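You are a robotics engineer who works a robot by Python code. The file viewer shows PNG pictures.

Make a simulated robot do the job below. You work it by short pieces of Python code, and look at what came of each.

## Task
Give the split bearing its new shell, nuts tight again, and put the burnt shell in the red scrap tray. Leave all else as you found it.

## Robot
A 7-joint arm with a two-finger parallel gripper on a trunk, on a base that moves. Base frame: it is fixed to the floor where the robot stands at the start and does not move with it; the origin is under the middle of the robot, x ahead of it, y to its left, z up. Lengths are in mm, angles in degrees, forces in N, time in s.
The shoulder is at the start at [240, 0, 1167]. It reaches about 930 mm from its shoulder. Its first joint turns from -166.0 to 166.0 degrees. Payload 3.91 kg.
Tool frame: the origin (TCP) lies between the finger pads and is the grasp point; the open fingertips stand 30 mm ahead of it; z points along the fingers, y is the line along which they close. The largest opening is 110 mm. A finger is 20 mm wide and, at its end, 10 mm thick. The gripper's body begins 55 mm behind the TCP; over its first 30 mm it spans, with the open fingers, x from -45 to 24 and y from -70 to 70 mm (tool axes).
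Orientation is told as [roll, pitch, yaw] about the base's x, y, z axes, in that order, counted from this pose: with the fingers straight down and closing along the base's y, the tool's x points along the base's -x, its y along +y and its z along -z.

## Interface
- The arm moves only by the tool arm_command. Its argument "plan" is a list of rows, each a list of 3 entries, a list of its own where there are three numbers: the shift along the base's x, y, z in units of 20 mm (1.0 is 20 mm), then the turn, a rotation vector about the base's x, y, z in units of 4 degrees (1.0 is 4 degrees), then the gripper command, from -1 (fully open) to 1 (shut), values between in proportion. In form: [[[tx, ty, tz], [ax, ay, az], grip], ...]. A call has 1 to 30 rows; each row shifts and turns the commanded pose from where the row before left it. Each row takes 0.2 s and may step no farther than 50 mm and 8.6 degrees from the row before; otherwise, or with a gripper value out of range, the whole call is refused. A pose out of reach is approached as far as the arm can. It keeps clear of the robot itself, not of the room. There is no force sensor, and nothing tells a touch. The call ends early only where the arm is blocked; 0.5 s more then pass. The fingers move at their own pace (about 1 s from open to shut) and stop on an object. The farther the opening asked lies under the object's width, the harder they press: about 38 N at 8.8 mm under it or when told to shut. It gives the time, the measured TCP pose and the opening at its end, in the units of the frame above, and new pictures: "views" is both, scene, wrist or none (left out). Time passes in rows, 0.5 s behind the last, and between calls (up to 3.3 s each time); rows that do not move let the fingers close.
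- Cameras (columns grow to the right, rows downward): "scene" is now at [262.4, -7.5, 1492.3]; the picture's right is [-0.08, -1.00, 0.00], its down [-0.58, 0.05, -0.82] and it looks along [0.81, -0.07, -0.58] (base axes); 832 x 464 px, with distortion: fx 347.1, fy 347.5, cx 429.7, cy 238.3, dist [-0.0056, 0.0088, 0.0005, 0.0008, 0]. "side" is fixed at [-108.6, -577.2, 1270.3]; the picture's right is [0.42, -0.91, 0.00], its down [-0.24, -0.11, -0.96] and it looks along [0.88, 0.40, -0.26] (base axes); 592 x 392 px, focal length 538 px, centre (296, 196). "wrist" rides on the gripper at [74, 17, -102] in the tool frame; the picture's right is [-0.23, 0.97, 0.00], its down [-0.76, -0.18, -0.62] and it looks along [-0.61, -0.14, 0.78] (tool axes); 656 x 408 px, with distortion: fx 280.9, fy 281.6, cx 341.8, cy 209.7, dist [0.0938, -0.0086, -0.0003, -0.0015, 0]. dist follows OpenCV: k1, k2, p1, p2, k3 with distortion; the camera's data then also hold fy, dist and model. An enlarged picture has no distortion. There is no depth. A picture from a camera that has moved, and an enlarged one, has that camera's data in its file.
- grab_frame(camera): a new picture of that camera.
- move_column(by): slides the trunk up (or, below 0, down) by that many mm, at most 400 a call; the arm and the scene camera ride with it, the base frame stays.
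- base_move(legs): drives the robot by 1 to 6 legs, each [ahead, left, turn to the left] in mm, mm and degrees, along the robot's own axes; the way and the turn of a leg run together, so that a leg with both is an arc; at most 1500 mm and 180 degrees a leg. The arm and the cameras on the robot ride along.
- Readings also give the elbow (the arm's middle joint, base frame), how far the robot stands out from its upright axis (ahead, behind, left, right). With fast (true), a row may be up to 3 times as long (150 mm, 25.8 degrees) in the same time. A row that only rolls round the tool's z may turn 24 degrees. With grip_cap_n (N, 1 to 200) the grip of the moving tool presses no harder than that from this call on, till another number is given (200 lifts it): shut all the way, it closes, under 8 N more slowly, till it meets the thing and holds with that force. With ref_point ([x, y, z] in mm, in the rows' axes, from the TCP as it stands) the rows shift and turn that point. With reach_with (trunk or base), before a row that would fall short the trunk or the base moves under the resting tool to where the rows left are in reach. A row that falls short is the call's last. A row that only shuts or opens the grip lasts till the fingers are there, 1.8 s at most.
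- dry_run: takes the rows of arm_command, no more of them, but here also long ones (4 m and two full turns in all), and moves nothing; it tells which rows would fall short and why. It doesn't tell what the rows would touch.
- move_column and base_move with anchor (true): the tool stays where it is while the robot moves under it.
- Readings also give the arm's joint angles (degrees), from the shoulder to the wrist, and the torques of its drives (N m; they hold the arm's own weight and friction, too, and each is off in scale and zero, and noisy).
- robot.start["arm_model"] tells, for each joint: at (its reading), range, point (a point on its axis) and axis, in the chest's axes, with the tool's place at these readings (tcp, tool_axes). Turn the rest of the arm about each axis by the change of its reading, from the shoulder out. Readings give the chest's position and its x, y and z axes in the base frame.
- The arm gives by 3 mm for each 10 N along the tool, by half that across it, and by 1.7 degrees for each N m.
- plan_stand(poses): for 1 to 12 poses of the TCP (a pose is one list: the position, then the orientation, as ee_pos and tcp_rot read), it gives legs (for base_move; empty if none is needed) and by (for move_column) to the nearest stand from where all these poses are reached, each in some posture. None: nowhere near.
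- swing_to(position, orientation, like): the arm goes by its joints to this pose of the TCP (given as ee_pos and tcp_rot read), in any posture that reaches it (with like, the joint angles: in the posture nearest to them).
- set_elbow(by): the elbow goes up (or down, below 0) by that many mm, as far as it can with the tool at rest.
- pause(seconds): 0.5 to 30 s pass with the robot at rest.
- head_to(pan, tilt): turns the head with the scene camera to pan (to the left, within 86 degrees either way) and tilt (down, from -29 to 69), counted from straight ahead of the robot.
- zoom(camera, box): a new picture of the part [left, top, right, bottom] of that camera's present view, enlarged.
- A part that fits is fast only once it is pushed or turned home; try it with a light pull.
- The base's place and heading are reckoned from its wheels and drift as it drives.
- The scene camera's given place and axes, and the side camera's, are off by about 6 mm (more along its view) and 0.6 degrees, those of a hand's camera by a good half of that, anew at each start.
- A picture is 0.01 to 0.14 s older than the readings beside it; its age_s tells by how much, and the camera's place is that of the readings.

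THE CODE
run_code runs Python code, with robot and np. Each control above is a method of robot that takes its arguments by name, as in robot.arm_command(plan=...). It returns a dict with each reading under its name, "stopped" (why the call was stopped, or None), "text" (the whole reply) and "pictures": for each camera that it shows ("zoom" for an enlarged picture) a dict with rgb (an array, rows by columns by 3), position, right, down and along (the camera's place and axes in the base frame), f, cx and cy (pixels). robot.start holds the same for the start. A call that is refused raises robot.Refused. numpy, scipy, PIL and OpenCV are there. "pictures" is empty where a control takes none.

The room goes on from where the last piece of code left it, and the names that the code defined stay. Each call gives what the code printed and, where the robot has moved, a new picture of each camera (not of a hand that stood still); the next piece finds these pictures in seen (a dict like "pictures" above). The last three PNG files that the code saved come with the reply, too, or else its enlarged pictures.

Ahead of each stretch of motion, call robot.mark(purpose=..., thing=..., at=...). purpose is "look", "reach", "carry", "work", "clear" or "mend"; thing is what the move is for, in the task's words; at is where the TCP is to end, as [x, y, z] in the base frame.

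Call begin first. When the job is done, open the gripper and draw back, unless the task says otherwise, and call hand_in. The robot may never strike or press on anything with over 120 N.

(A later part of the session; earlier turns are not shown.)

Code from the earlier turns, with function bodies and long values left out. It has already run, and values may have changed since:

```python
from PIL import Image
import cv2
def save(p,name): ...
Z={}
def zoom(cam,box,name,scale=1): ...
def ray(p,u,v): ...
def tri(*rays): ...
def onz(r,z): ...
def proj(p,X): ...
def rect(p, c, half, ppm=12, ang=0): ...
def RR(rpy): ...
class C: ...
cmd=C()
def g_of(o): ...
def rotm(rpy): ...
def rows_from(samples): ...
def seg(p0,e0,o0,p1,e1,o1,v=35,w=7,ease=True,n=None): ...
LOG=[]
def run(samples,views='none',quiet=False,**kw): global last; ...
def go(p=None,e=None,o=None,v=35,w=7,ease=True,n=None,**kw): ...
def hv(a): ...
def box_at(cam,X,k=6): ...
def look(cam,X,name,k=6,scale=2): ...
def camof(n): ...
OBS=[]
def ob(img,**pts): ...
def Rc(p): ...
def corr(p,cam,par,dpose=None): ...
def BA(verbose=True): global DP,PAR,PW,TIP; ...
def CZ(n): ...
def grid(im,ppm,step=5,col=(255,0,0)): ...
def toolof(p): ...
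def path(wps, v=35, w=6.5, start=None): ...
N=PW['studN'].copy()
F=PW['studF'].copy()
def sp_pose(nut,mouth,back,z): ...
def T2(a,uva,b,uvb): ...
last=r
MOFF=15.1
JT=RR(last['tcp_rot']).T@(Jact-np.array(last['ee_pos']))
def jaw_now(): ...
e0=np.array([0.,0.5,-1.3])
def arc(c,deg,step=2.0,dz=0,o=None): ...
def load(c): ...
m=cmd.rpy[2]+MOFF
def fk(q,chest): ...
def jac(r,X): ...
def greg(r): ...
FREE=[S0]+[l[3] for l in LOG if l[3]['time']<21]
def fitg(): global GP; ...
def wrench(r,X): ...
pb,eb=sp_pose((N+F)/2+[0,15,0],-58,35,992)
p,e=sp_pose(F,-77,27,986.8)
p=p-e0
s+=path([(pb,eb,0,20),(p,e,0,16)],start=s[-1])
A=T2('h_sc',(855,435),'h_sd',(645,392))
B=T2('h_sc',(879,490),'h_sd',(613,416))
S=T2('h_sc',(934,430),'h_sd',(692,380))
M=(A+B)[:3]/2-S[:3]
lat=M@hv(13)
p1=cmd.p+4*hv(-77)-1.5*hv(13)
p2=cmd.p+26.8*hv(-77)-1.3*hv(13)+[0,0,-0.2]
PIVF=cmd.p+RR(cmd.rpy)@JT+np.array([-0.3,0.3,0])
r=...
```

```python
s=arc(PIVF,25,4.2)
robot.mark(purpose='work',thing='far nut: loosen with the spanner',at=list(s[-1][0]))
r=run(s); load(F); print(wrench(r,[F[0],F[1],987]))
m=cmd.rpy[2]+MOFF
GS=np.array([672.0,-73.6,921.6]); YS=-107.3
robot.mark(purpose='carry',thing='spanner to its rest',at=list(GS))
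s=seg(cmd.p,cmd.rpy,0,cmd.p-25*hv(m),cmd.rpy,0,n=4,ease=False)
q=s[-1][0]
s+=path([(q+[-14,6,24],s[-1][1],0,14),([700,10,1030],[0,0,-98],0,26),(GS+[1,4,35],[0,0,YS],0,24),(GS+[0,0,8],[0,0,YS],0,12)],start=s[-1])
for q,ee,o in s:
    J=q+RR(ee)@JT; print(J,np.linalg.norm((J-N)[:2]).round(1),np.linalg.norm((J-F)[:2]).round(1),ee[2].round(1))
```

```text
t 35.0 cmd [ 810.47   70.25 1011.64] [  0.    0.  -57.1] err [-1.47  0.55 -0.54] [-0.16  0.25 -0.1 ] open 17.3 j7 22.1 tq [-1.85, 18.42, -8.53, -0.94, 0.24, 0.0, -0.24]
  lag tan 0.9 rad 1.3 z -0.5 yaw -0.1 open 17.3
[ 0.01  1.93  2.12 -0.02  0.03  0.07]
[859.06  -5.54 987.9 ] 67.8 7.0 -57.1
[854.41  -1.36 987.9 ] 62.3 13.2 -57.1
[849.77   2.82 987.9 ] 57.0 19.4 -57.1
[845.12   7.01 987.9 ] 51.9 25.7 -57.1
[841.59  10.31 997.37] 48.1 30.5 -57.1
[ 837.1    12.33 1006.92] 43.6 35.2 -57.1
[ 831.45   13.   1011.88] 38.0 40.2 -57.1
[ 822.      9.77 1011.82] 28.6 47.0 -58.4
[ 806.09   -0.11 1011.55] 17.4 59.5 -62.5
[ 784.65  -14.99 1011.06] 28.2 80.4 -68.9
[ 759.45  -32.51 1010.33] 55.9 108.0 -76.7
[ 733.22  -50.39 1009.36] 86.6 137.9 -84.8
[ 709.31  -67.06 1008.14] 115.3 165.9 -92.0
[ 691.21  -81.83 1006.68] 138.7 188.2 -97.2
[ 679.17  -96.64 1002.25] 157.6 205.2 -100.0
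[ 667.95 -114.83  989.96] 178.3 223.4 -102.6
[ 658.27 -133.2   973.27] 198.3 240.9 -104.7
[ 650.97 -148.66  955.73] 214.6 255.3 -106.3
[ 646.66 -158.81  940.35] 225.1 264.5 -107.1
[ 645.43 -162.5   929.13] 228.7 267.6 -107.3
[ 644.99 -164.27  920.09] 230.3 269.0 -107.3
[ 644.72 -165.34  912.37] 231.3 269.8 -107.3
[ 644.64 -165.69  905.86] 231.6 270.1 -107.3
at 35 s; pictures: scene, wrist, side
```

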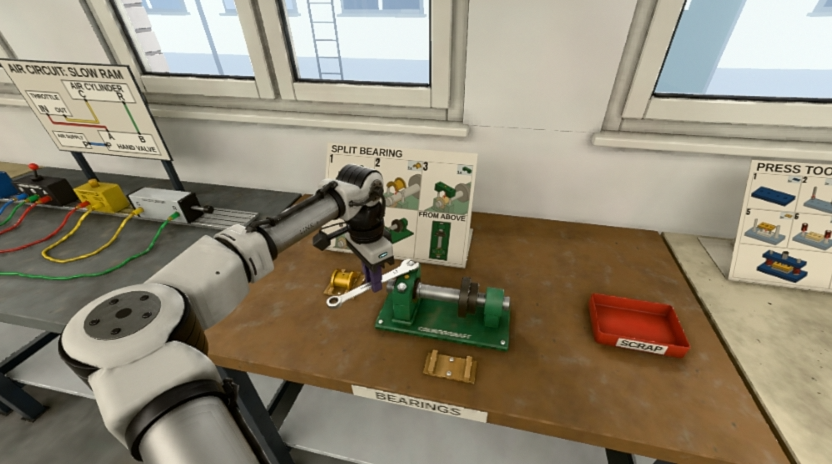

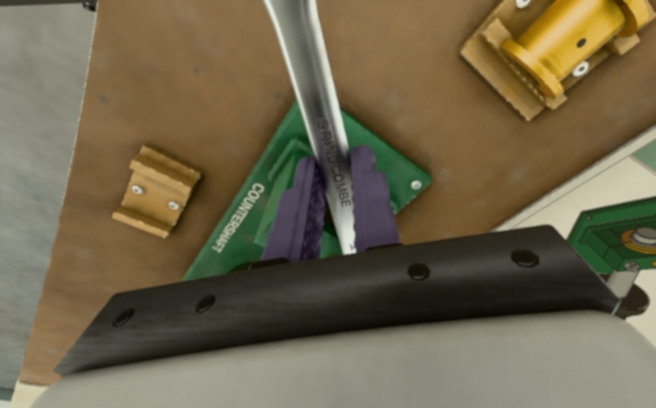

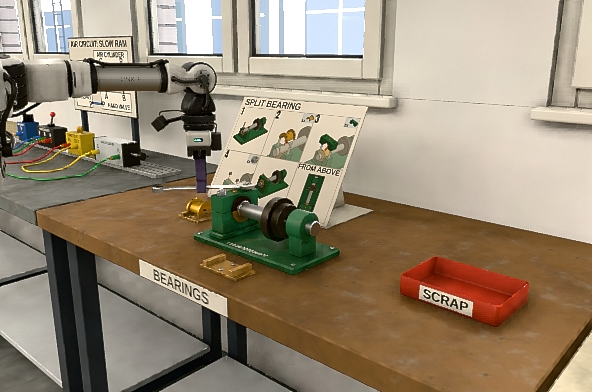

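```python
s=seg(cmd.p,cmd.rpy,0,cmd.p-6*hv(m)+[0,0,16],cmd.rpy,0,n=3,ease=False)
q=s[-1][0]
s+=path([(q+[-14,6,10],s[-1][1],0,14),([700,10,1032],[0,0,-98],0,26),(GS+[1,4,35],[0,0,YS],0,24),(GS+[0,0,8],[0,0,YS],0,12),(GS,[0,0,YS],0,4)],start=s[-1])
r=run(s); print(wrench(r,cmd.p))
look('side',GS+[0,0,-20],'i_sd'); look('scene',(N+F)/2,'i_sc')
print(r['opening'])
```

```text
t 39.7 cmd [672.  -73.6 921.6] [   0.     0.  -107.3] err [-0.6  1.3 -1.3] [-0.1   0.03 -0.1 ] open 17.3 j7 39.4 tq [-0.15, 14.11, -6.82, 0.87, -0.02, 0.1, -0.07]
[ 1.64 -1.14 -1.18  0.25  0.37  0.  ]
i_sd [-108.6 -577.2 1270.3] 3247.6 730.2 -180.9
i_sc [ 262.3   -7.4 1491.4] 2051.8 565.3 19.6
17.3
at 40 s; pictures: scene, wrist, side, i_sd.png, i_sc.png
```

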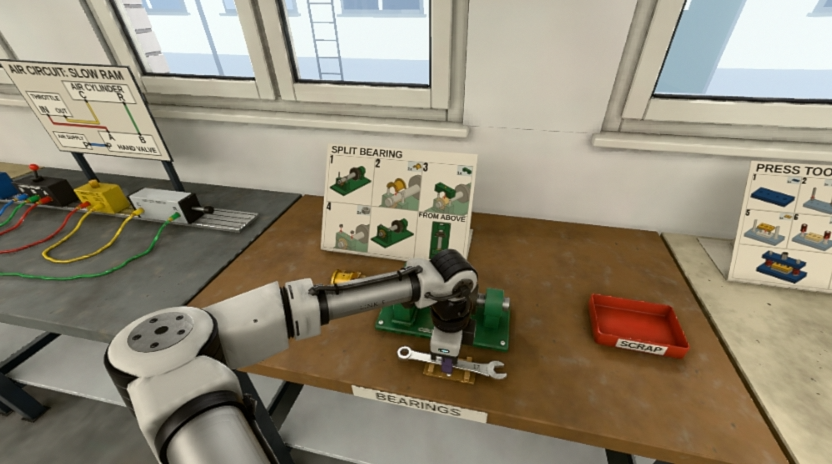

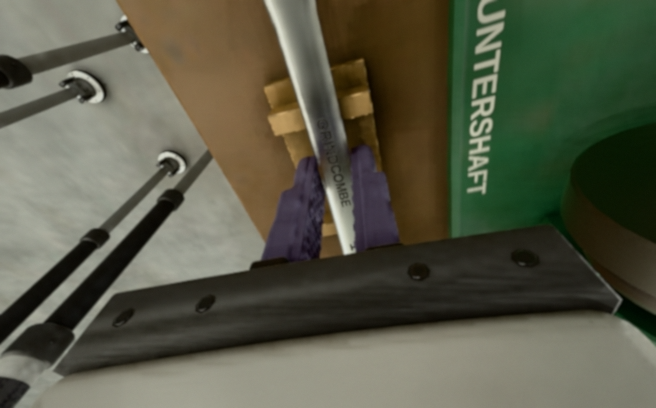

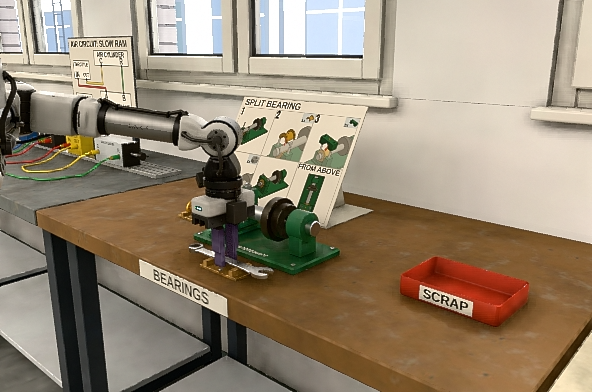

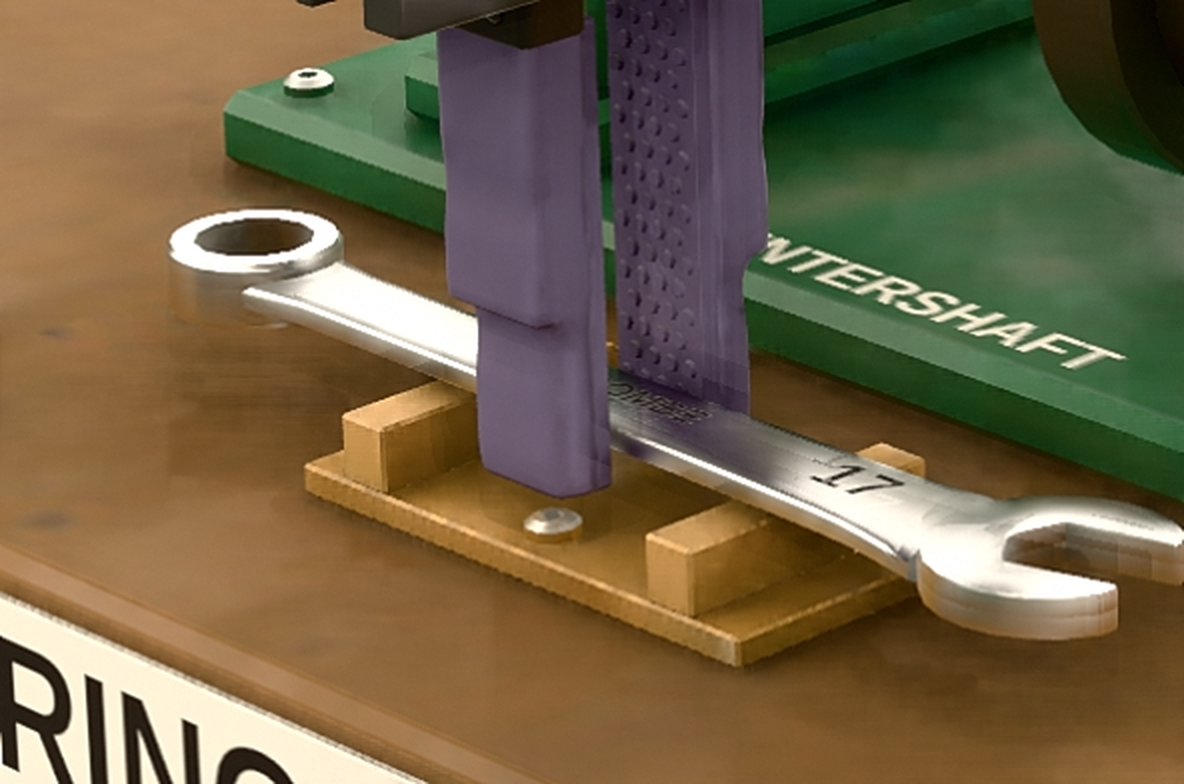

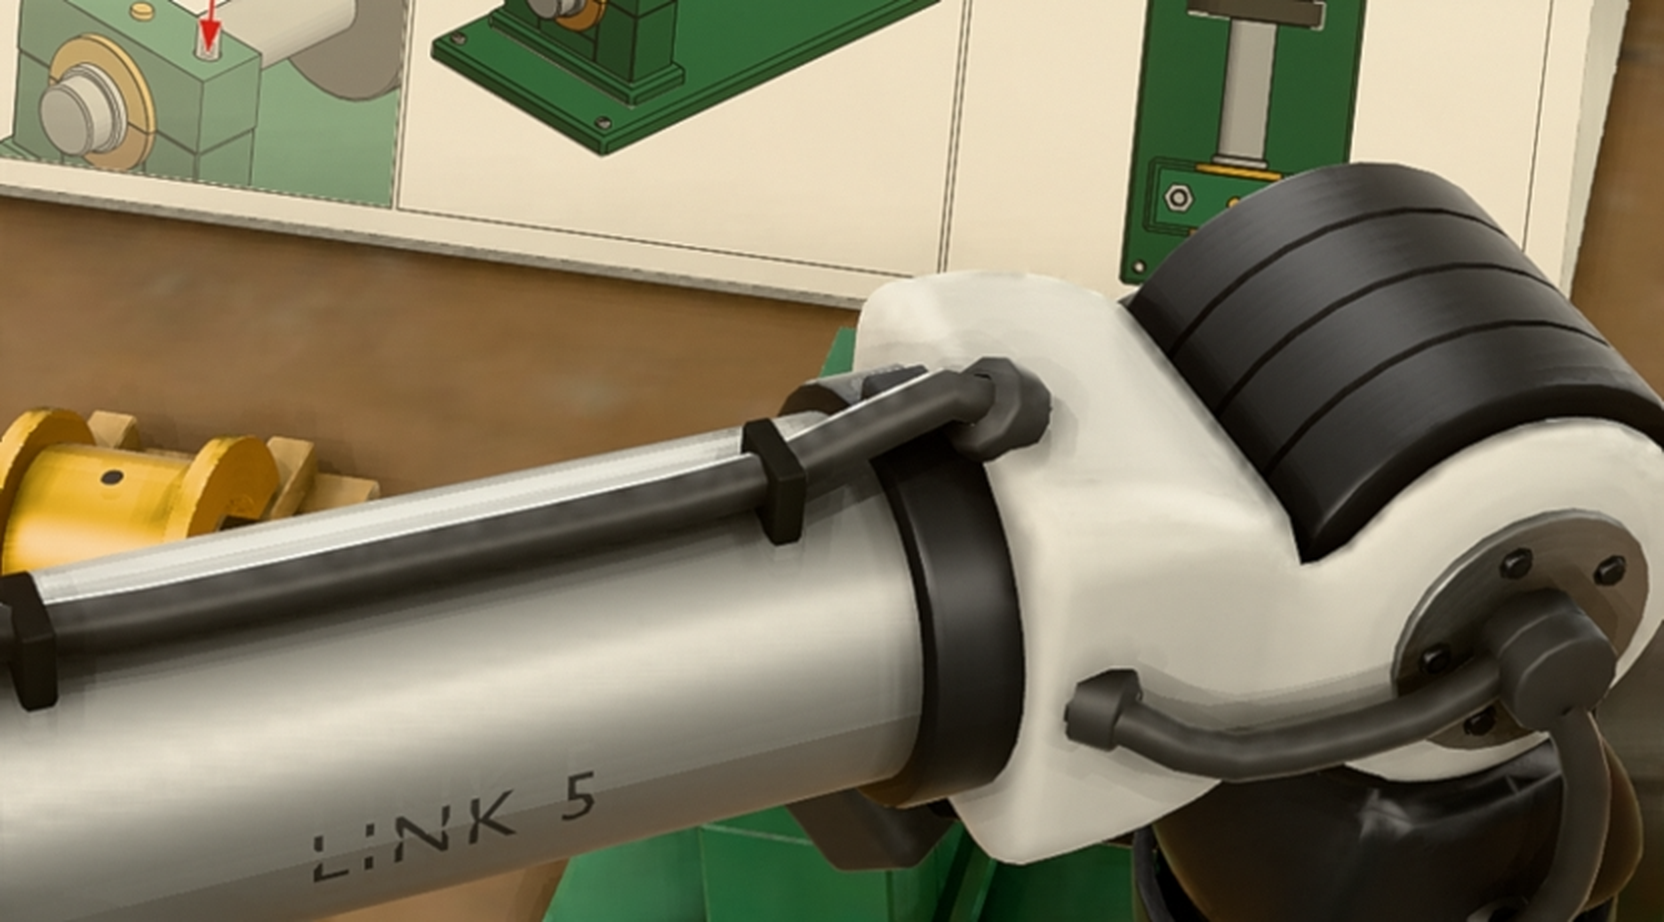

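```python
Image.fromarray(grid(rect(CZ('h_sc'),[N[0],N[1],991],16,20,53.2),20)).save('r0.png')
robot.mark(purpose='clear',thing='spanner',at=list(cmd.p+[0,0,30]))
r=go(o=30,n=1)
YN=-156.8
robot.mark(purpose='reach',thing='near nut',at=[N[0],N[1],1014])
s=seg(cmd.p,cmd.rpy,30,cmd.p+[0,0,22],cmd.rpy,30,n=2,ease=False)
s+=path([([705,-45,1015],[0,0,-125],30),([778,3,1042],[0,0,-152],30),([N[0],N[1],1031],[0,0,YN],30,14)],start=s[-1])
r=run(s); FREE.append(r); fitg(); print(r['text'])
look('side',N+[0,0,0],'j_sd'); look('wrist',N+[0,0,-3],'j_w',3);
```

```text
t 40.4 cmd [672.  -73.6 921.6] [   0.     0.  -107.3] err [ 0.3  1.2 -2. ] [ 0.   0.  -0.1] open 30.0 j7 39.3 tq [-0.97, 13.25, -7.51, 1.23, -0.04, 0.15, -0.02]
t 43.1 cmd [ 793.47   11.8  1031.  ] [   0.     0.  -156.8] err [-1.27  0.6  -1.3 ] [ 0.   0.  -0.1] open 30.0 j7 113.0 tq [-0.04, 16.99, -7.39, 0.1, 0.08, 0.22, -0.06]
time: 43.1
ee_pos: [792.2, 12.4, 1029.7]
tcp_rot: [0.0, 0.0, -156.9]
opening: 30.0
joint angles: [-46.8, 96.2, 86.5, 90.3, -96.4, -93.4, 113.0]
joint torques: [-0.04, 16.99, -7.39, 0.1, 0.08, 0.22, -0.06]
elbow: [507.1, 241.0, 1209.2]
joints allow a turn about the tool's z of: [60.0, -290.0]
trunk travel left (down, up): [-682.0, 0.0]
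robot x, y, heading: [-0.4, -2.5, -0.1]
stands out: [892.0, 340.0, 340.0, 340.0]
chest position: [139.9, -0.5, 1168.7]
chest axes: [[1.0, 0.0, 0.0002], [0.0, 1.0, 0.0], [-0.0002, 0.0, 1.0]]
head pan, tilt: [-4.6, 35.4]
j_sd [-108.6 -577.2 1270.3] 3220.2 759.4 240.8
j_w [ 867.4   24.4 1131.8] 853.2 331.1 356.4
at 43 s; pictures: scene, wrist, side, r0.png, j_sd.png, j_w.png
```

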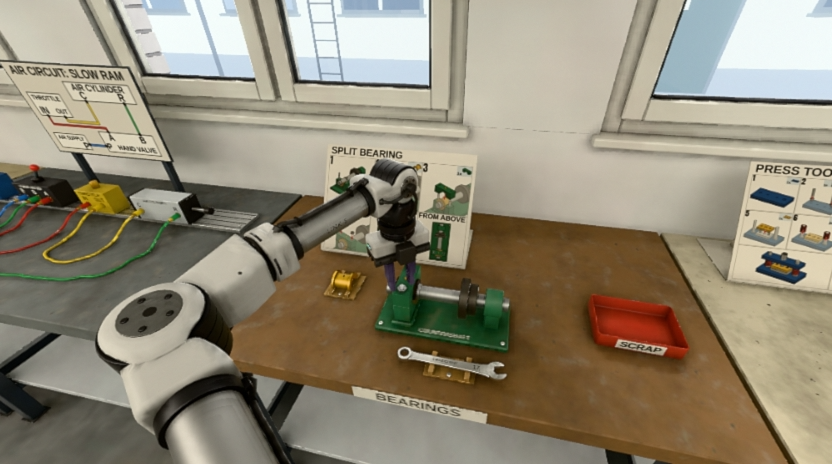

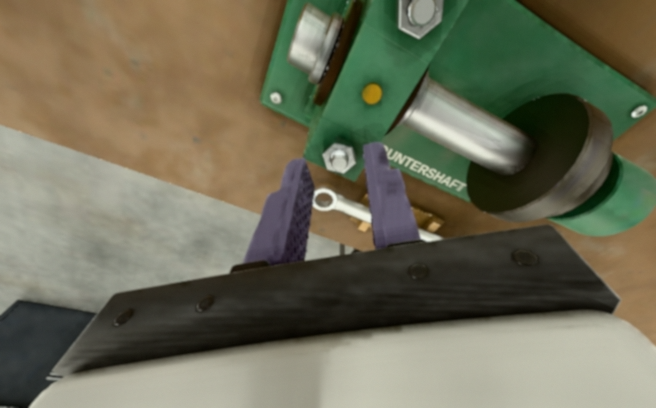

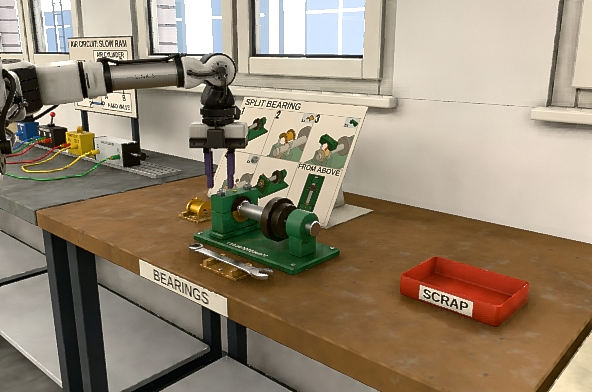

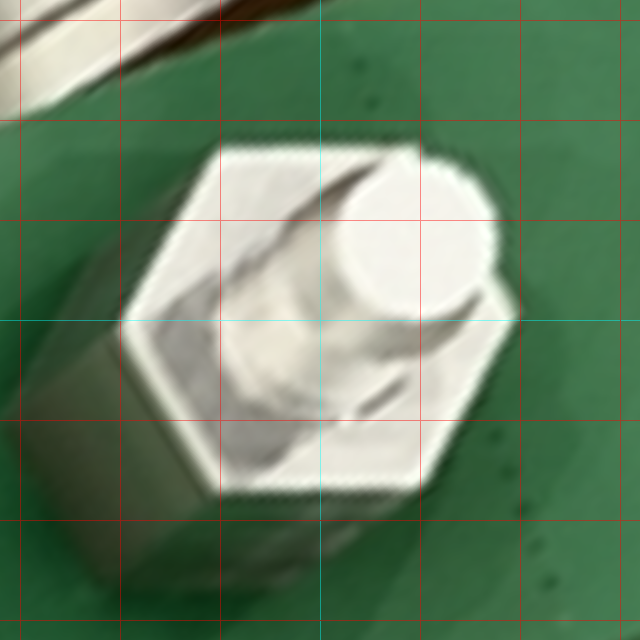

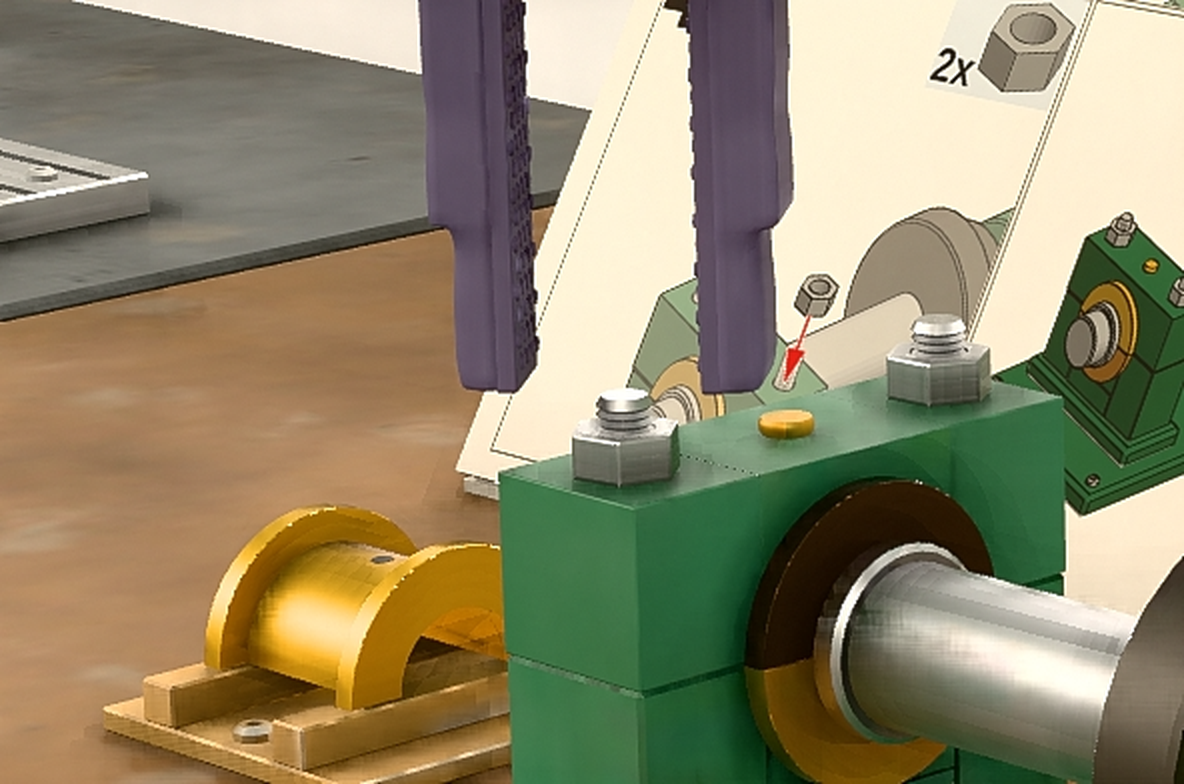

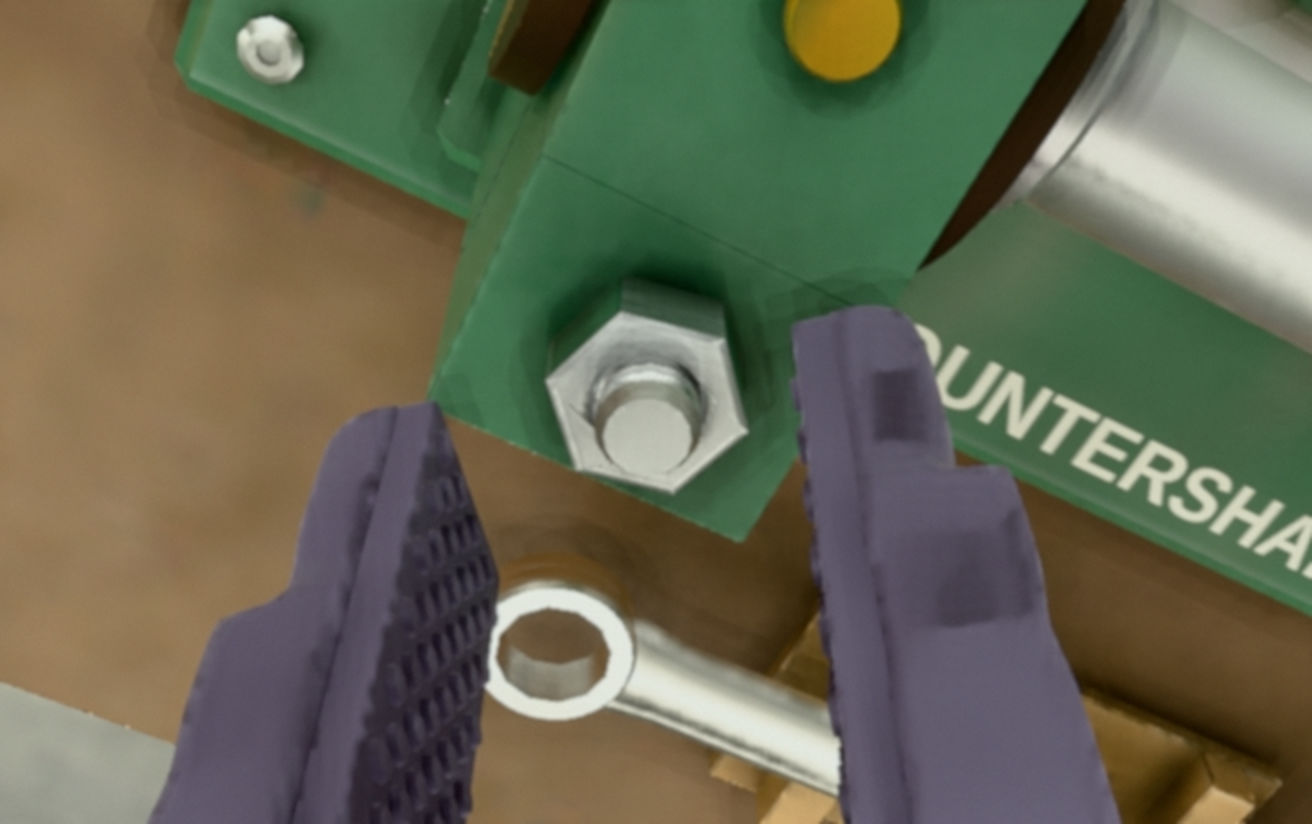

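```python
look('wrist',F+[0,0,-3],'j_w2',3); look('scene',N,'j_sc')
ob('j_w',studN=(647,437),scrL=(270,48),capNR=(741,541),capNL=(431,398),Tpm=(437,403),Tpp=(793,325),Tmm=(498,580))
ob('j_sd',Tmm=(518,389),Tpm=(537,360),Tmp=(702,391),studN=(624,395),capNR=(635,505),capFR=(1062,396))
OBS[:]=[o for o in OBS if not (o[0]=='w0a' and o[1] in('Tpm','studN','capNL'))]
BA()
```

```text
j_w2 [ 867.4   24.4 1131.8] 873.5 76.4 622.1
j_sc [ 262.2   -7.5 1493.1] 2076.7 596.9 -57.8
{'scene': array([ 0.54, -1.3 ,  3.27, -0.26, -0.36,  0.21]), 'side': array([-4.26, -3.83, -4.89, -0.12, -0.06, -0.23]), 'wrist': array([ 1.63, -0.48, -3.24, -0.11, -0.12, -0.26])} [-0.22  0.83  0.07]
[array([-0.07, -0.21,  0.08, -0.03,  0.02, -0.02]), array([-0.14,  0.79, -0.91, -0.02, -0.01,  0.03]), array([ 0.09, -0.7 ,  0.22, -0.01, -0.01, -0.03]), array([ 0.13,  0.15,  0.28,  0.03,  0.  , -0.  ])]
  res sc2 jawA [ 0.97 -1.71]
  res sd2 jawA [-1.39  0.97]
  res w0a Tmm [3.77 3.71]
  res w0a capNR [-1.7  -0.41]
  res a_w scrR [0.69 1.51]
  res a_w r1far [ 0.37 -1.71]
  res a_w Tpm [ 2.47 -2.47]
  res a_w Tmm [ 1.24 -3.24]
  res a_w Tpp [ 4.  -2.2]
  res b_sd Tmm [3.71 0.03]
  res j_w Tpm [-1.73  0.54]
  res j_w Tpp [-3.09  2.64]
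  res j_w Tmm [-2.25 -2.84]
botNL [785.23  32.52 906.11]
botNR [775.71  -0.34 906.37]
capFL [881.28   3.5  982.53]
capFR [871.6  -30.49 982.53]
capNL [785.12  32.17 982.02]
capNR [774.68  -1.55 982.79]
jawA [ 652.52 -177.71  902.25]
jawB [ 633.99 -176.77  902.95]
jawBb [ 636.41 -177.9   902.7 ]
oil [828.47   0.98 985.25]
plateL [660.83 -22.03 885.42]
plateR [ 632.67 -116.65  885.43]
r1far [700.27 -54.07 896.08]
r2far [ 680.3  -120.64  896.6 ]
rail1a [657.83 -31.54 896.3 ]
rail1b [655.11 -40.57 896.4 ]
rail2a [637.72 -98.14 896.31]
rail2b [ 634.89 -107.2   896.32]
ring [696.41  12.87 904.76]
ringb [697.83  12.18 904.68]
rscr [653.67 -71.51 888.46]
scrL [786.82  63.53 896.39]
scrR [ 709.46 -189.85  897.43]
shFlL [910.2  189.7  892.46]
shFlR [895.65 143.94 892.87]
shHole [929.12 158.82 913.57]
shPlateNR [875.49 131.75 884.19]
shScrew [895.37 168.17 886.78]
splitNL [784.85  32.27 949.39]
splitNR [774.94  -1.33 949.75]
studF [863.8   -9.73 996.35]
studN [792.77  11.42 996.53]
at 43 s; pictures: j_w2.png, j_sc.png
```

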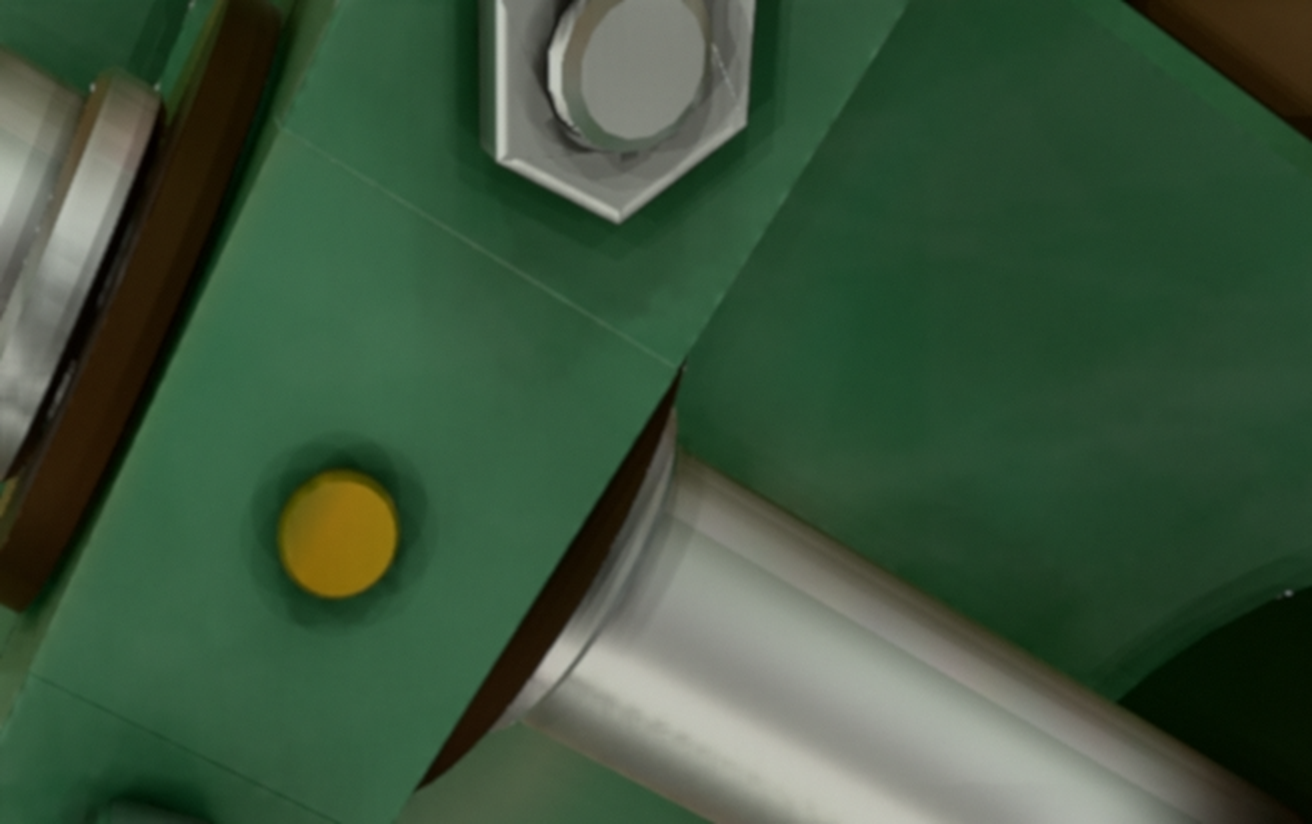

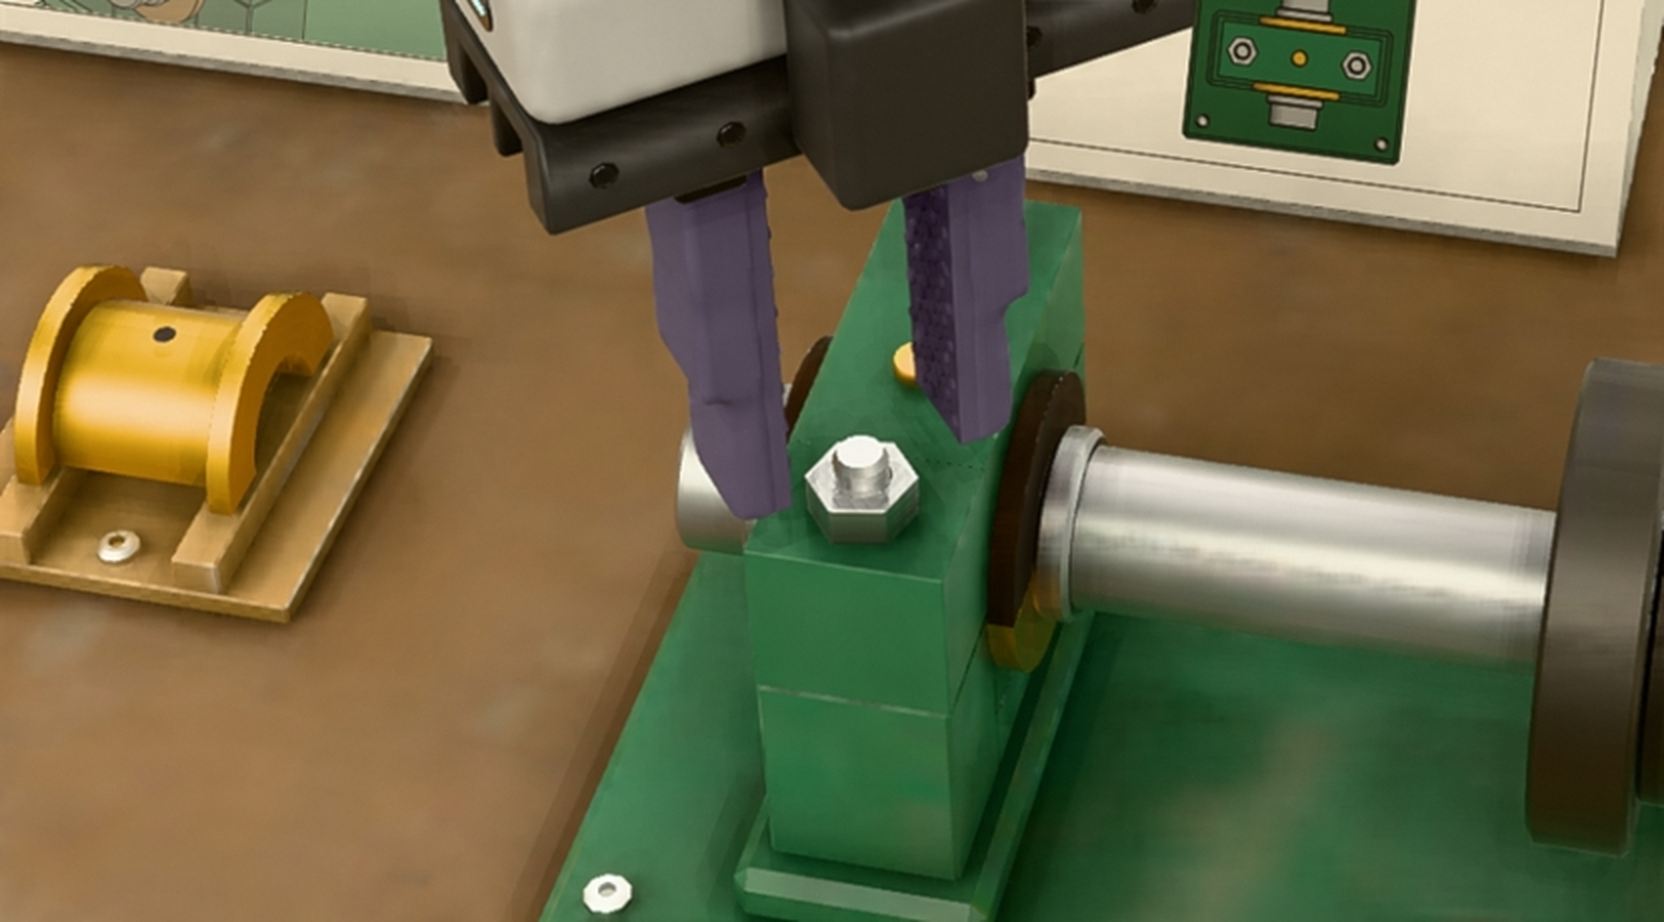

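```python
for n,p in Z.items():
    if camof(n)=='wrist' and 'ee' in p:
        Rt=RR(p['rot']); print(n,Rt.T@(p['position']-p['ee']),np.round(Rt.T@p['along'],4).tolist(),np.round(Rt.T@p['right'],4).tolist(),'cmd',RR(p['cmde']).T@(p['position']-p['cmdp']))
for l in LOG:
    r=l[3]; t=fk(r['joint angles'],np.array(r['chest position']))[2]; print(r['time'],np.array(r['ee_pos'])-l[0],t-l[0],r['chest position'])
```

```text
w0a [  75.41   17.97 -101.77] [-0.6069, -0.1406, 0.7822] [-0.2262, 0.9741, -0.0003] cmd [  74.9   17.8 -101.5]
a_w [ 72.07  16.71 -99.13] [-0.61, -0.1409, 0.7799] [-0.2263, 0.974, -0.0009] cmd [  72.22   15.7  -100.3 ]
b_w [  72.93   16.49 -101.36] [-0.6063, -0.142, 0.7824] [-0.2282, 0.9736, -0.0003] cmd [  73.87   16.24 -100.4 ]
e_w [  74.08   18.17 -101.7 ] [-0.6066, -0.1388, 0.7828] [-0.2262, 0.9741, -0.0026] cmd [  74.18   17.28 -100.4 ]
f_w [  73.99   18.2  -101.6 ] [-0.6066, -0.139, 0.7828] [-0.2262, 0.9741, -0.0022] cmd [  74.18   17.28 -100.3 ]
j_w [  73.88   18.47 -102.1 ] [-0.6088, -0.1403, 0.7808] [-0.2269, 0.974, -0.0019] cmd [  72.91   17.54 -100.8 ]
j_w2 [  73.88   18.47 -102.1 ] [-0.6088, -0.1403, 0.7808] [-0.2269, 0.974, -0.0019] cmd [  72.91   17.54 -100.8 ]
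4.7 [-1.2  0.4  1.3] [-0.79 -1.   -0.31] [140.3, -1.8, 1165.5]
6.0 [ 0.   0.6 -0.6] [ 0.32 -0.76 -1.02] [140.8, -1.0, 1169.8]
7.0 [ 0.1  0.7 -0.8] [ 1.07 -0.76 -1.02] [140.8, -1.0, 1169.8]
9.6 [-0.9   0.21  0.78] [ 0.08 -0.39  0.9 ] [141.1, -0.3, 1167.4]
12.2 [0.1 0.5 0.1] [-1.62  0.96  1.42] [139.0, -0.5, 1171.2]
13.0 [0.1 0.6 0.1] [-1.02  1.28  1.42] [139.0, -0.5, 1171.2]
13.9 [-0.7  0.3 -1.3] [-1.11  1.1   0.23] [139.1, -0.5, 1171.2]
17.2 [-1.1  1.1 -2. ] [0.37 1.59 0.25] [140.4, 0.3, 1166.8]
20.4 [ 0.06  0.89 -1.3 ] [-0.63  1.58 -0.17] [140.5, -0.2, 1167.6]
22.3 [-1.07  1.06 -1.14] [-0.47  0.97  0.47] [140.3, -0.1, 1167.8]
24.0 [-0.44 -0.32 -0.84] [-0.68  0.53  0.93] [140.3, -0.2, 1167.8]
26.0 [-0.73  0.06 -0.84] [-0.68  0.78 -1.33] [140.4, 0.3, 1168.5]
29.3 [-0.08 -0.6  -0.84] [-0.1  -0.78 -2.09] [140.8, -0.5, 1169.4]
31.2 [-0.35  1.01 -1.74] [ 0.76  0.4  -0.88] [140.7, -0.5, 1169.4]
31.7 [ 0.33  1.88 -1.24] [ 1.1   1.01 -1.27] [141.0, -0.5, 1169.3]
32.1 [ 0.91  1.75 -1.24] [ 0.56  0.31 -1.76] [140.5, -0.8, 1168.1]
32.6 [-0.53  1.89 -1.44] [ 0.09  0.32 -1.78] [140.5, -0.8, 1168.2]
33.3 [-1.78  0.82 -0.44] [-0.47  0.65 -2.06] [140.7, -1.0, 1168.2]
35.0 [-1.47  0.55 -0.54] [-0.16 -1.43 -0.32] [140.9, -1.7, 1164.3]
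39.7 [-0.6  1.3 -1.3] [ 0.79  0.68 -0.35] [140.7, -0.4, 1166.8]
40.4 [ 0.3  1.2 -2. ] [ 0.9   1.13 -1.1 ] [140.8, -0.4, 1166.7]
43.1 [-1.27  0.6  -1.3 ] [-0.13  0.24 -0.84] [139.9, -0.5, 1168.7]
at 43 s; pictures: none, as the robot has not moved
```

```python
OFF=np.array([-0.45,0.7,-1.0])
HE_t=np.array([73.8,17.4,-101.4]); HE_a=np.array([-0.6075,-0.1403,0.7818]); HE_r=np.array([-0.2266,0.974,-0.0012]); HE_a/=np.linalg.norm(HE_a); HE_r-=HE_a*(HE_r@HE_a); HE_r/=np.linalg.norm(HE_r); HE_d=np.cross(HE_a,HE_r)
def fix(n):
    p=Z[n]
    if 'ee_raw' not in p: p['ee_raw']=p['ee'].copy(); p['rot_raw']=p['rot'].copy(); p['cam']=camof(n)
    p['ee']=np.round(0.7*(p['cmdp']+OFF)+0.3*p['ee_raw'],3)
    d=(p['rot_raw']-p['cmde']+180)%360-180; p['rot']=p['cmde']+0.4*d
    if p['cam']=='wrist':
        Rt=RR(p['rot']); p['position']=p['ee']+Rt@HE_t; p['along']=Rt@HE_a; p['right']=Rt@HE_r; p['down']=Rt@HE_d
for n in Z:
    if 'ee' in Z[n]: fix(n)
_look=look
def look(cam,X,name,k=6,scale=2):
    r=robot.zoom(camera=cam,box=box_at(cam,X,k)); p=r['pictures']['zoom']; Z[name]=p
    p['ee']=np.array(last['ee_pos']); p['rot']=np.array(last['tcp_rot']); p['cmdp']=cmd.p.copy(); p['cmde']=cmd.rpy.copy(); p['open']=last['opening']
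    fix(name)
    if scale:
        im=Image.fromarray(p['rgb']); im=im.resize((int(im.width*scale),int(im.height*scale)),Image.LANCZOS); im.save(name+'.png')
    return p
ob('j_w2',studF=(643,62),oil=(339,537))
ob('j_sc',studN=(859,452),capNR=(943,578),capNL=(745,548),capFR=(1080,207),scrL=(607,889),Tmp=(962,443),Tmm=(790,506),shHole=(164,334),shScrew=(118,543))
BA()
```

```text
{'scene': array([-0.19,  0.25,  2.3 , -0.09, -0.33,  0.19]), 'side': array([-2.5 ,  0.73, -6.15,  0.13, -0.13, -0.26]), 'wrist': array([ 2.56, -0.32, -2.59, -0.11, -0.3 , -0.08])} [0.04 0.85 0.02]
[array([ 0.04, -0.22,  0.17, -0.06,  0.01,  0.02]), array([-0.61,  0.15, -0.02, -0.03,  0.  ,  0.02]), array([ 0.16, -0.08, -0.08, -0.  , -0.01, -0.02]), array([ 0.33,  0.14, -0.05,  0.01, -0.02,  0.  ])]
  res sc2 jawA [ 0.92 -1.58]
  res sd2 jawA [-1.29  0.91]
  res w0a capNR [-1.66 -0.2 ]
botNL [786.15  32.91 905.88]
botNR [776.7    0.01 906.04]
capFL [882.24   3.9  982.64]
capFR [872.54 -30.16 982.64]
capNL [786.05  32.61 982.04]
capNR [775.57  -1.04 982.59]
jawA [ 653.65 -177.84  901.08]
jawB [ 635.1 -176.9  901.7]
jawBb [ 637.53 -178.04  901.46]
oil [829.15   1.34 985.33]
plateL [662.05 -21.66 884.27]
plateR [ 633.77 -116.62  884.23]
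r1far [701.6  -53.91 895.2 ]
r2far [ 681.44 -120.59  895.62]
rail1a [658.97 -31.22 895.22]
rail1b [656.23 -40.27 895.32]
rail2a [638.65 -98.12 895.26]
rail2b [ 635.85 -107.17  895.3 ]
ring [697.43  13.27 904.02]
ringb [698.79  12.55 903.98]
rscr [654.75 -71.35 887.41]
scrL [787.64  63.93 896.28]
scrR [ 710.65 -190.03  896.71]
shFlL [910.54 190.08 893.21]
shFlR [896.18 144.36 893.42]
shHole [929.48 159.27 914.29]
shPlateNR [876.1  132.17 884.61]
shScrew [895.91 168.59 887.41]
splitNL [785.72  32.7  949.19]
splitNR [775.88  -0.96 949.43]
studF [864.7   -9.31 996.47]
studN [793.58  11.95 996.42]
at 43 s; pictures: none, as the robot has not moved
```

```python
N=PW['studN'].copy(); F=PW['studF'].copy()
def at(X,z): return np.array([X[0],X[1],z])-OFF
robot.mark(purpose='reach',thing='near nut',at=[N[0],N[1],1014])
r=go(at(N,1014),n=3,o=27)
robot.mark(purpose='work',thing='near nut: unscrew',at=[N[0],N[1],1015])
r=go(o=0,n=1)
def roll(deg,dz=0,step=23.5,o=None,start=None):
    p,e,oo=(cmd.p,cmd.rpy,cmd.open) if start is None else start
    n=int(np.ceil(abs(deg)/step)); return [(p+np.array([0,0,dz*i/n]),e+np.array([0,0,deg*i/n]),oo if o is None else o) for i in range(1,n+1)]
try:
    r=run(roll(280,dz=1.17)); print('shift ok')
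except robot.Refused as ex:
    print(ex); r=run(roll(280))
print(wrench(r,cmd.p))
look('side',N,'k_sd'); look('wrist',N+[0,0,-3],'k_w',4);
```

```text
t 44.2 cmd [ 794.03   11.25 1015.  ] [   0.     0.  -156.8] err [ 0.47  2.15 -0.5 ] [ 0.   0.  -0.1] open 26.6 j7 112.9 tq [-0.44, 16.32, -7.72, 0.24, 0.0, 0.06, -0.06]
t 44.8 cmd [ 794.03   11.25 1015.  ] [   0.     0.  -156.8] err [ 0.77  1.65 -0.5 ] [-0.04  0.09 -0.1 ] open 16.1 j7 113.0 tq [-0.7, 17.37, -7.48, 0.57, 0.13, 0.08, -0.14]
t 47.7 cmd [ 794.03   11.25 1016.17] [  0.    0.  123.2] err [-1.13  0.45 -0.97] [-0.19  0.11 -0.1 ] open 16.1 j7 -164.2 tq [-1.77, 18.01, -7.39, -3.05, 0.4, -0.31, -0.12]
shift ok
[2.94 2.26 2.46 0.32 0.75 0.05]
at 48 s; pictures: scene, wrist, side, k_sd.png, k_w.png
```

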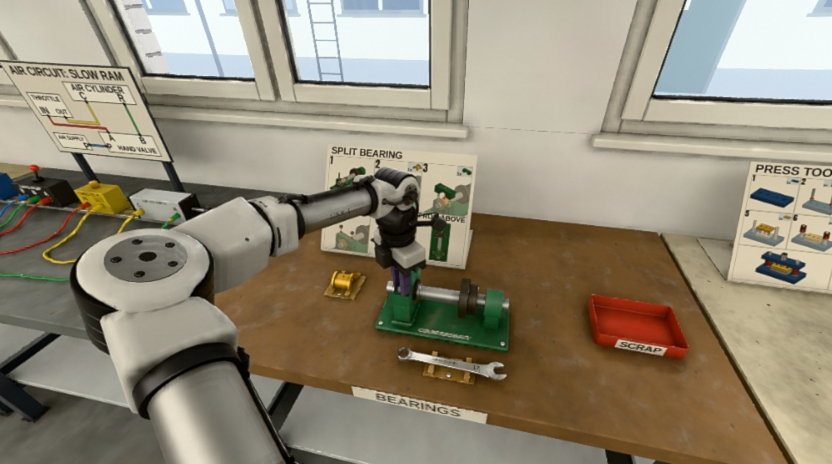

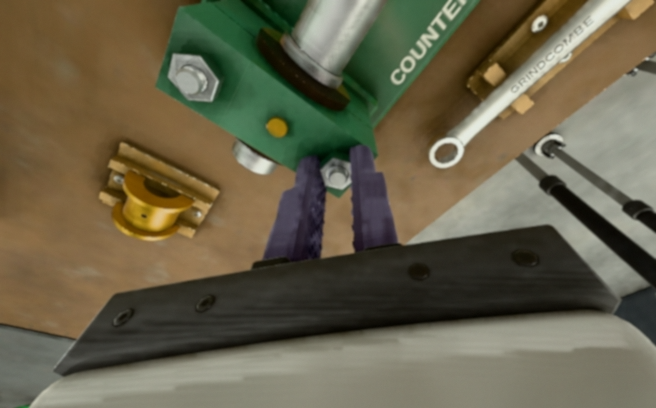

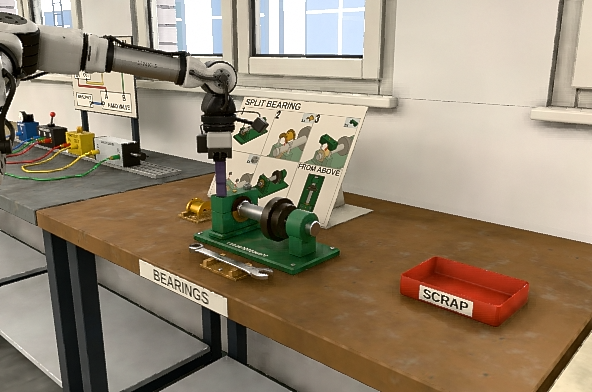

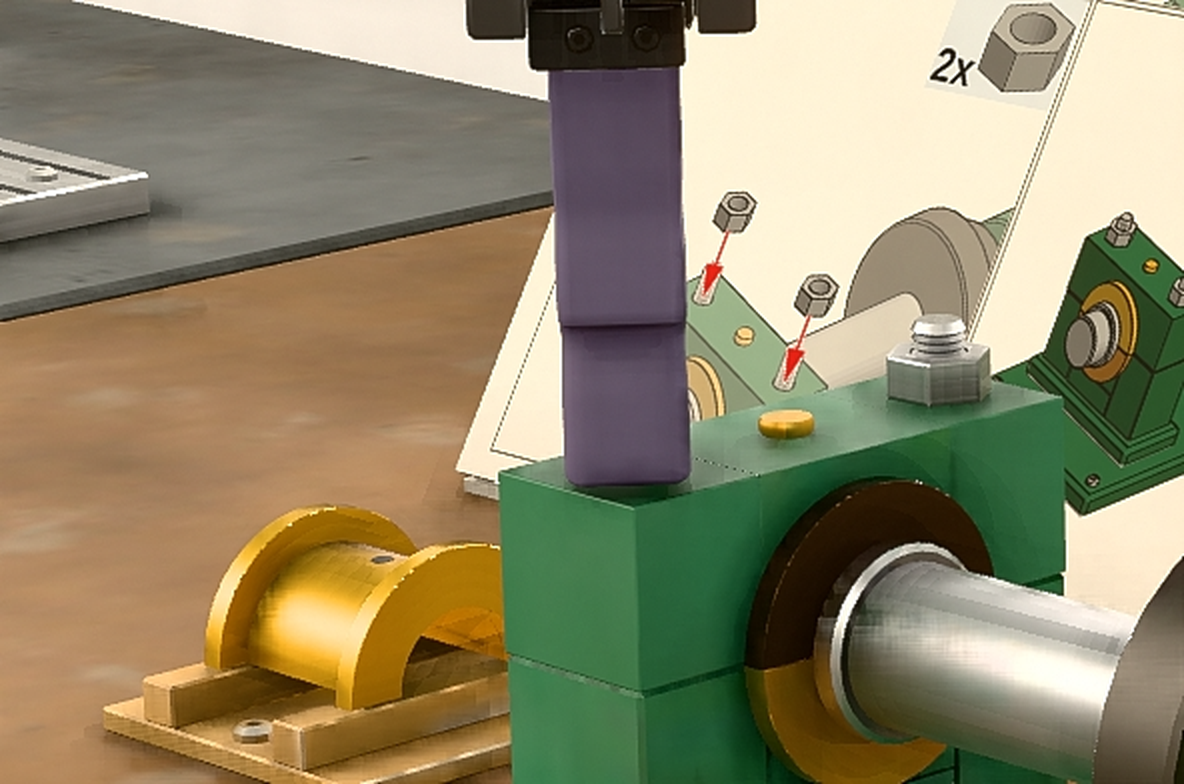

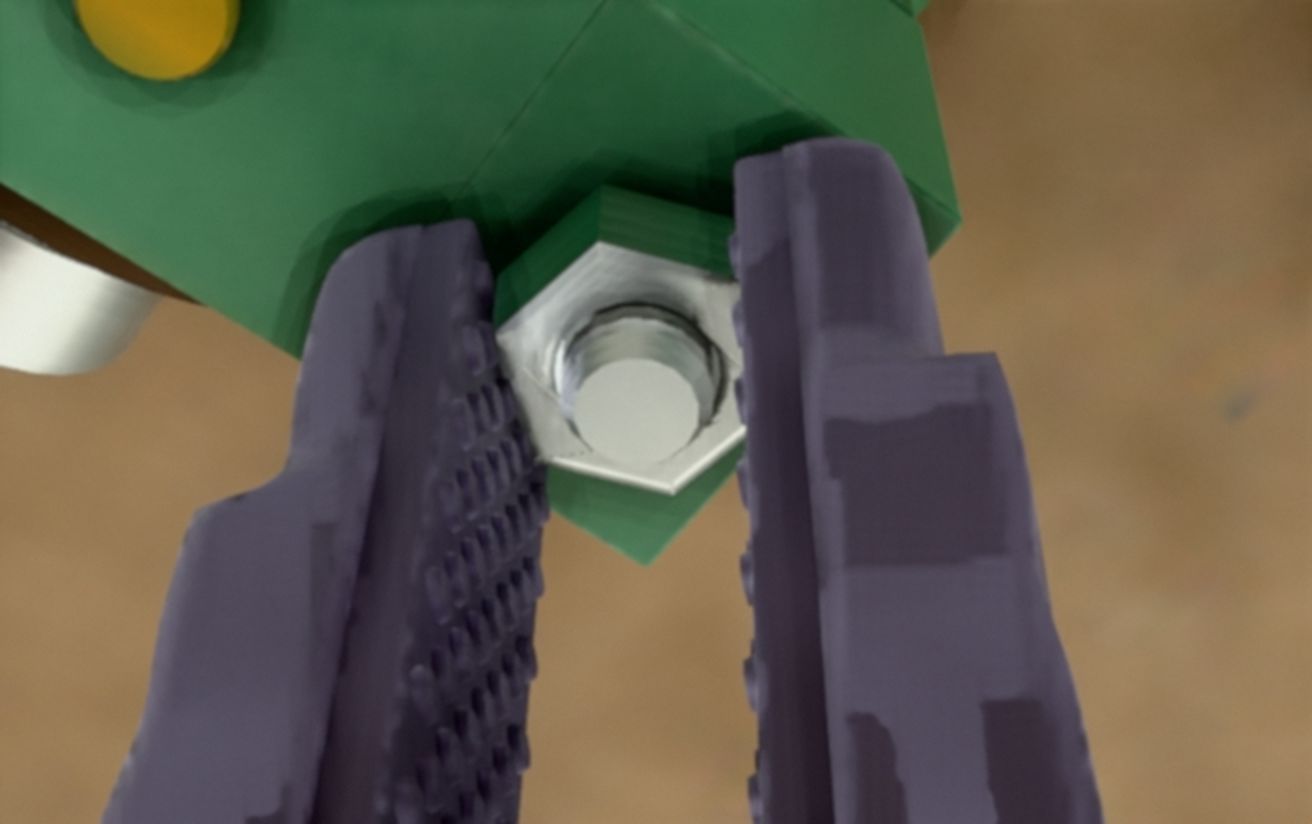

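```python
r=go(o=27,n=1,quiet=True)
r=run(roll(-300)); FREE.append(r); fitg(); print(r['elbow'],r['joint angles'])
look('side',N,'k_sd',scale=0); look('wrist',N+[0,0,-3],'k_w',4); look('scene',N,'k_sc',scale=0)
def vrect(p,c,half=(16,22),ppm=20):
    # vertical plane through c, facing the camera
    d=np.array(c)-p['position']; h=np.array([d[1],-d[0],0]); h/=np.linalg.norm(h)
    H=int(2*half[0]*ppm);W=int(2*half[1]*ppm); vv,uu=np.mgrid[0:H,0:W]
    X=np.array(c,float)[None,None]+((H/2-vv-0.5)/ppm)[...,None]*np.array([0,0,1.])+((uu+0.5-W/2)/ppm)[...,None]*h
    d=X-p['position']; z=d@p['along']
    mu=p['cx']+p['f']*(d@p['right'])/z; mv=p['cy']+p['f']*(d@p['down'])/z
    return cv2.remap(p['rgb'],(mu-0.5).astype(np.float32),(mv-0.5).astype(np.float32),cv2.INTER_CUBIC)
c=[N[0],N[1],992.5]
Image.fromarray(np.hstack([grid(vrect(CZ('sd1'),c),20),grid(vrect(CZ('k_sd'),c),20)])).save('r1.png')
Image.fromarray(np.hstack([grid(vrect(CZ('sc1'),c),20),grid(vrect(CZ('k_sc'),c),20)])).save('r2.png')
```

```text
t 51.3 cmd [ 794.03   11.25 1016.17] [   0.     0.  -176.8] err [-1.43  0.75  0.63] [ 0.09  0.11 -0.3 ] open 27.0 j7 133.0 tq [-0.15, 16.65, -7.59, 0.39, 0.04, 0.16, -0.11]
[514.5, 236.2, 1199.5] [-46.6, 95.1, 87.3, 90.5, -95.1, -92.8, 133.0]
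at 51 s; pictures: scene, wrist, side, k_w.png, r1.png, r2.png
```

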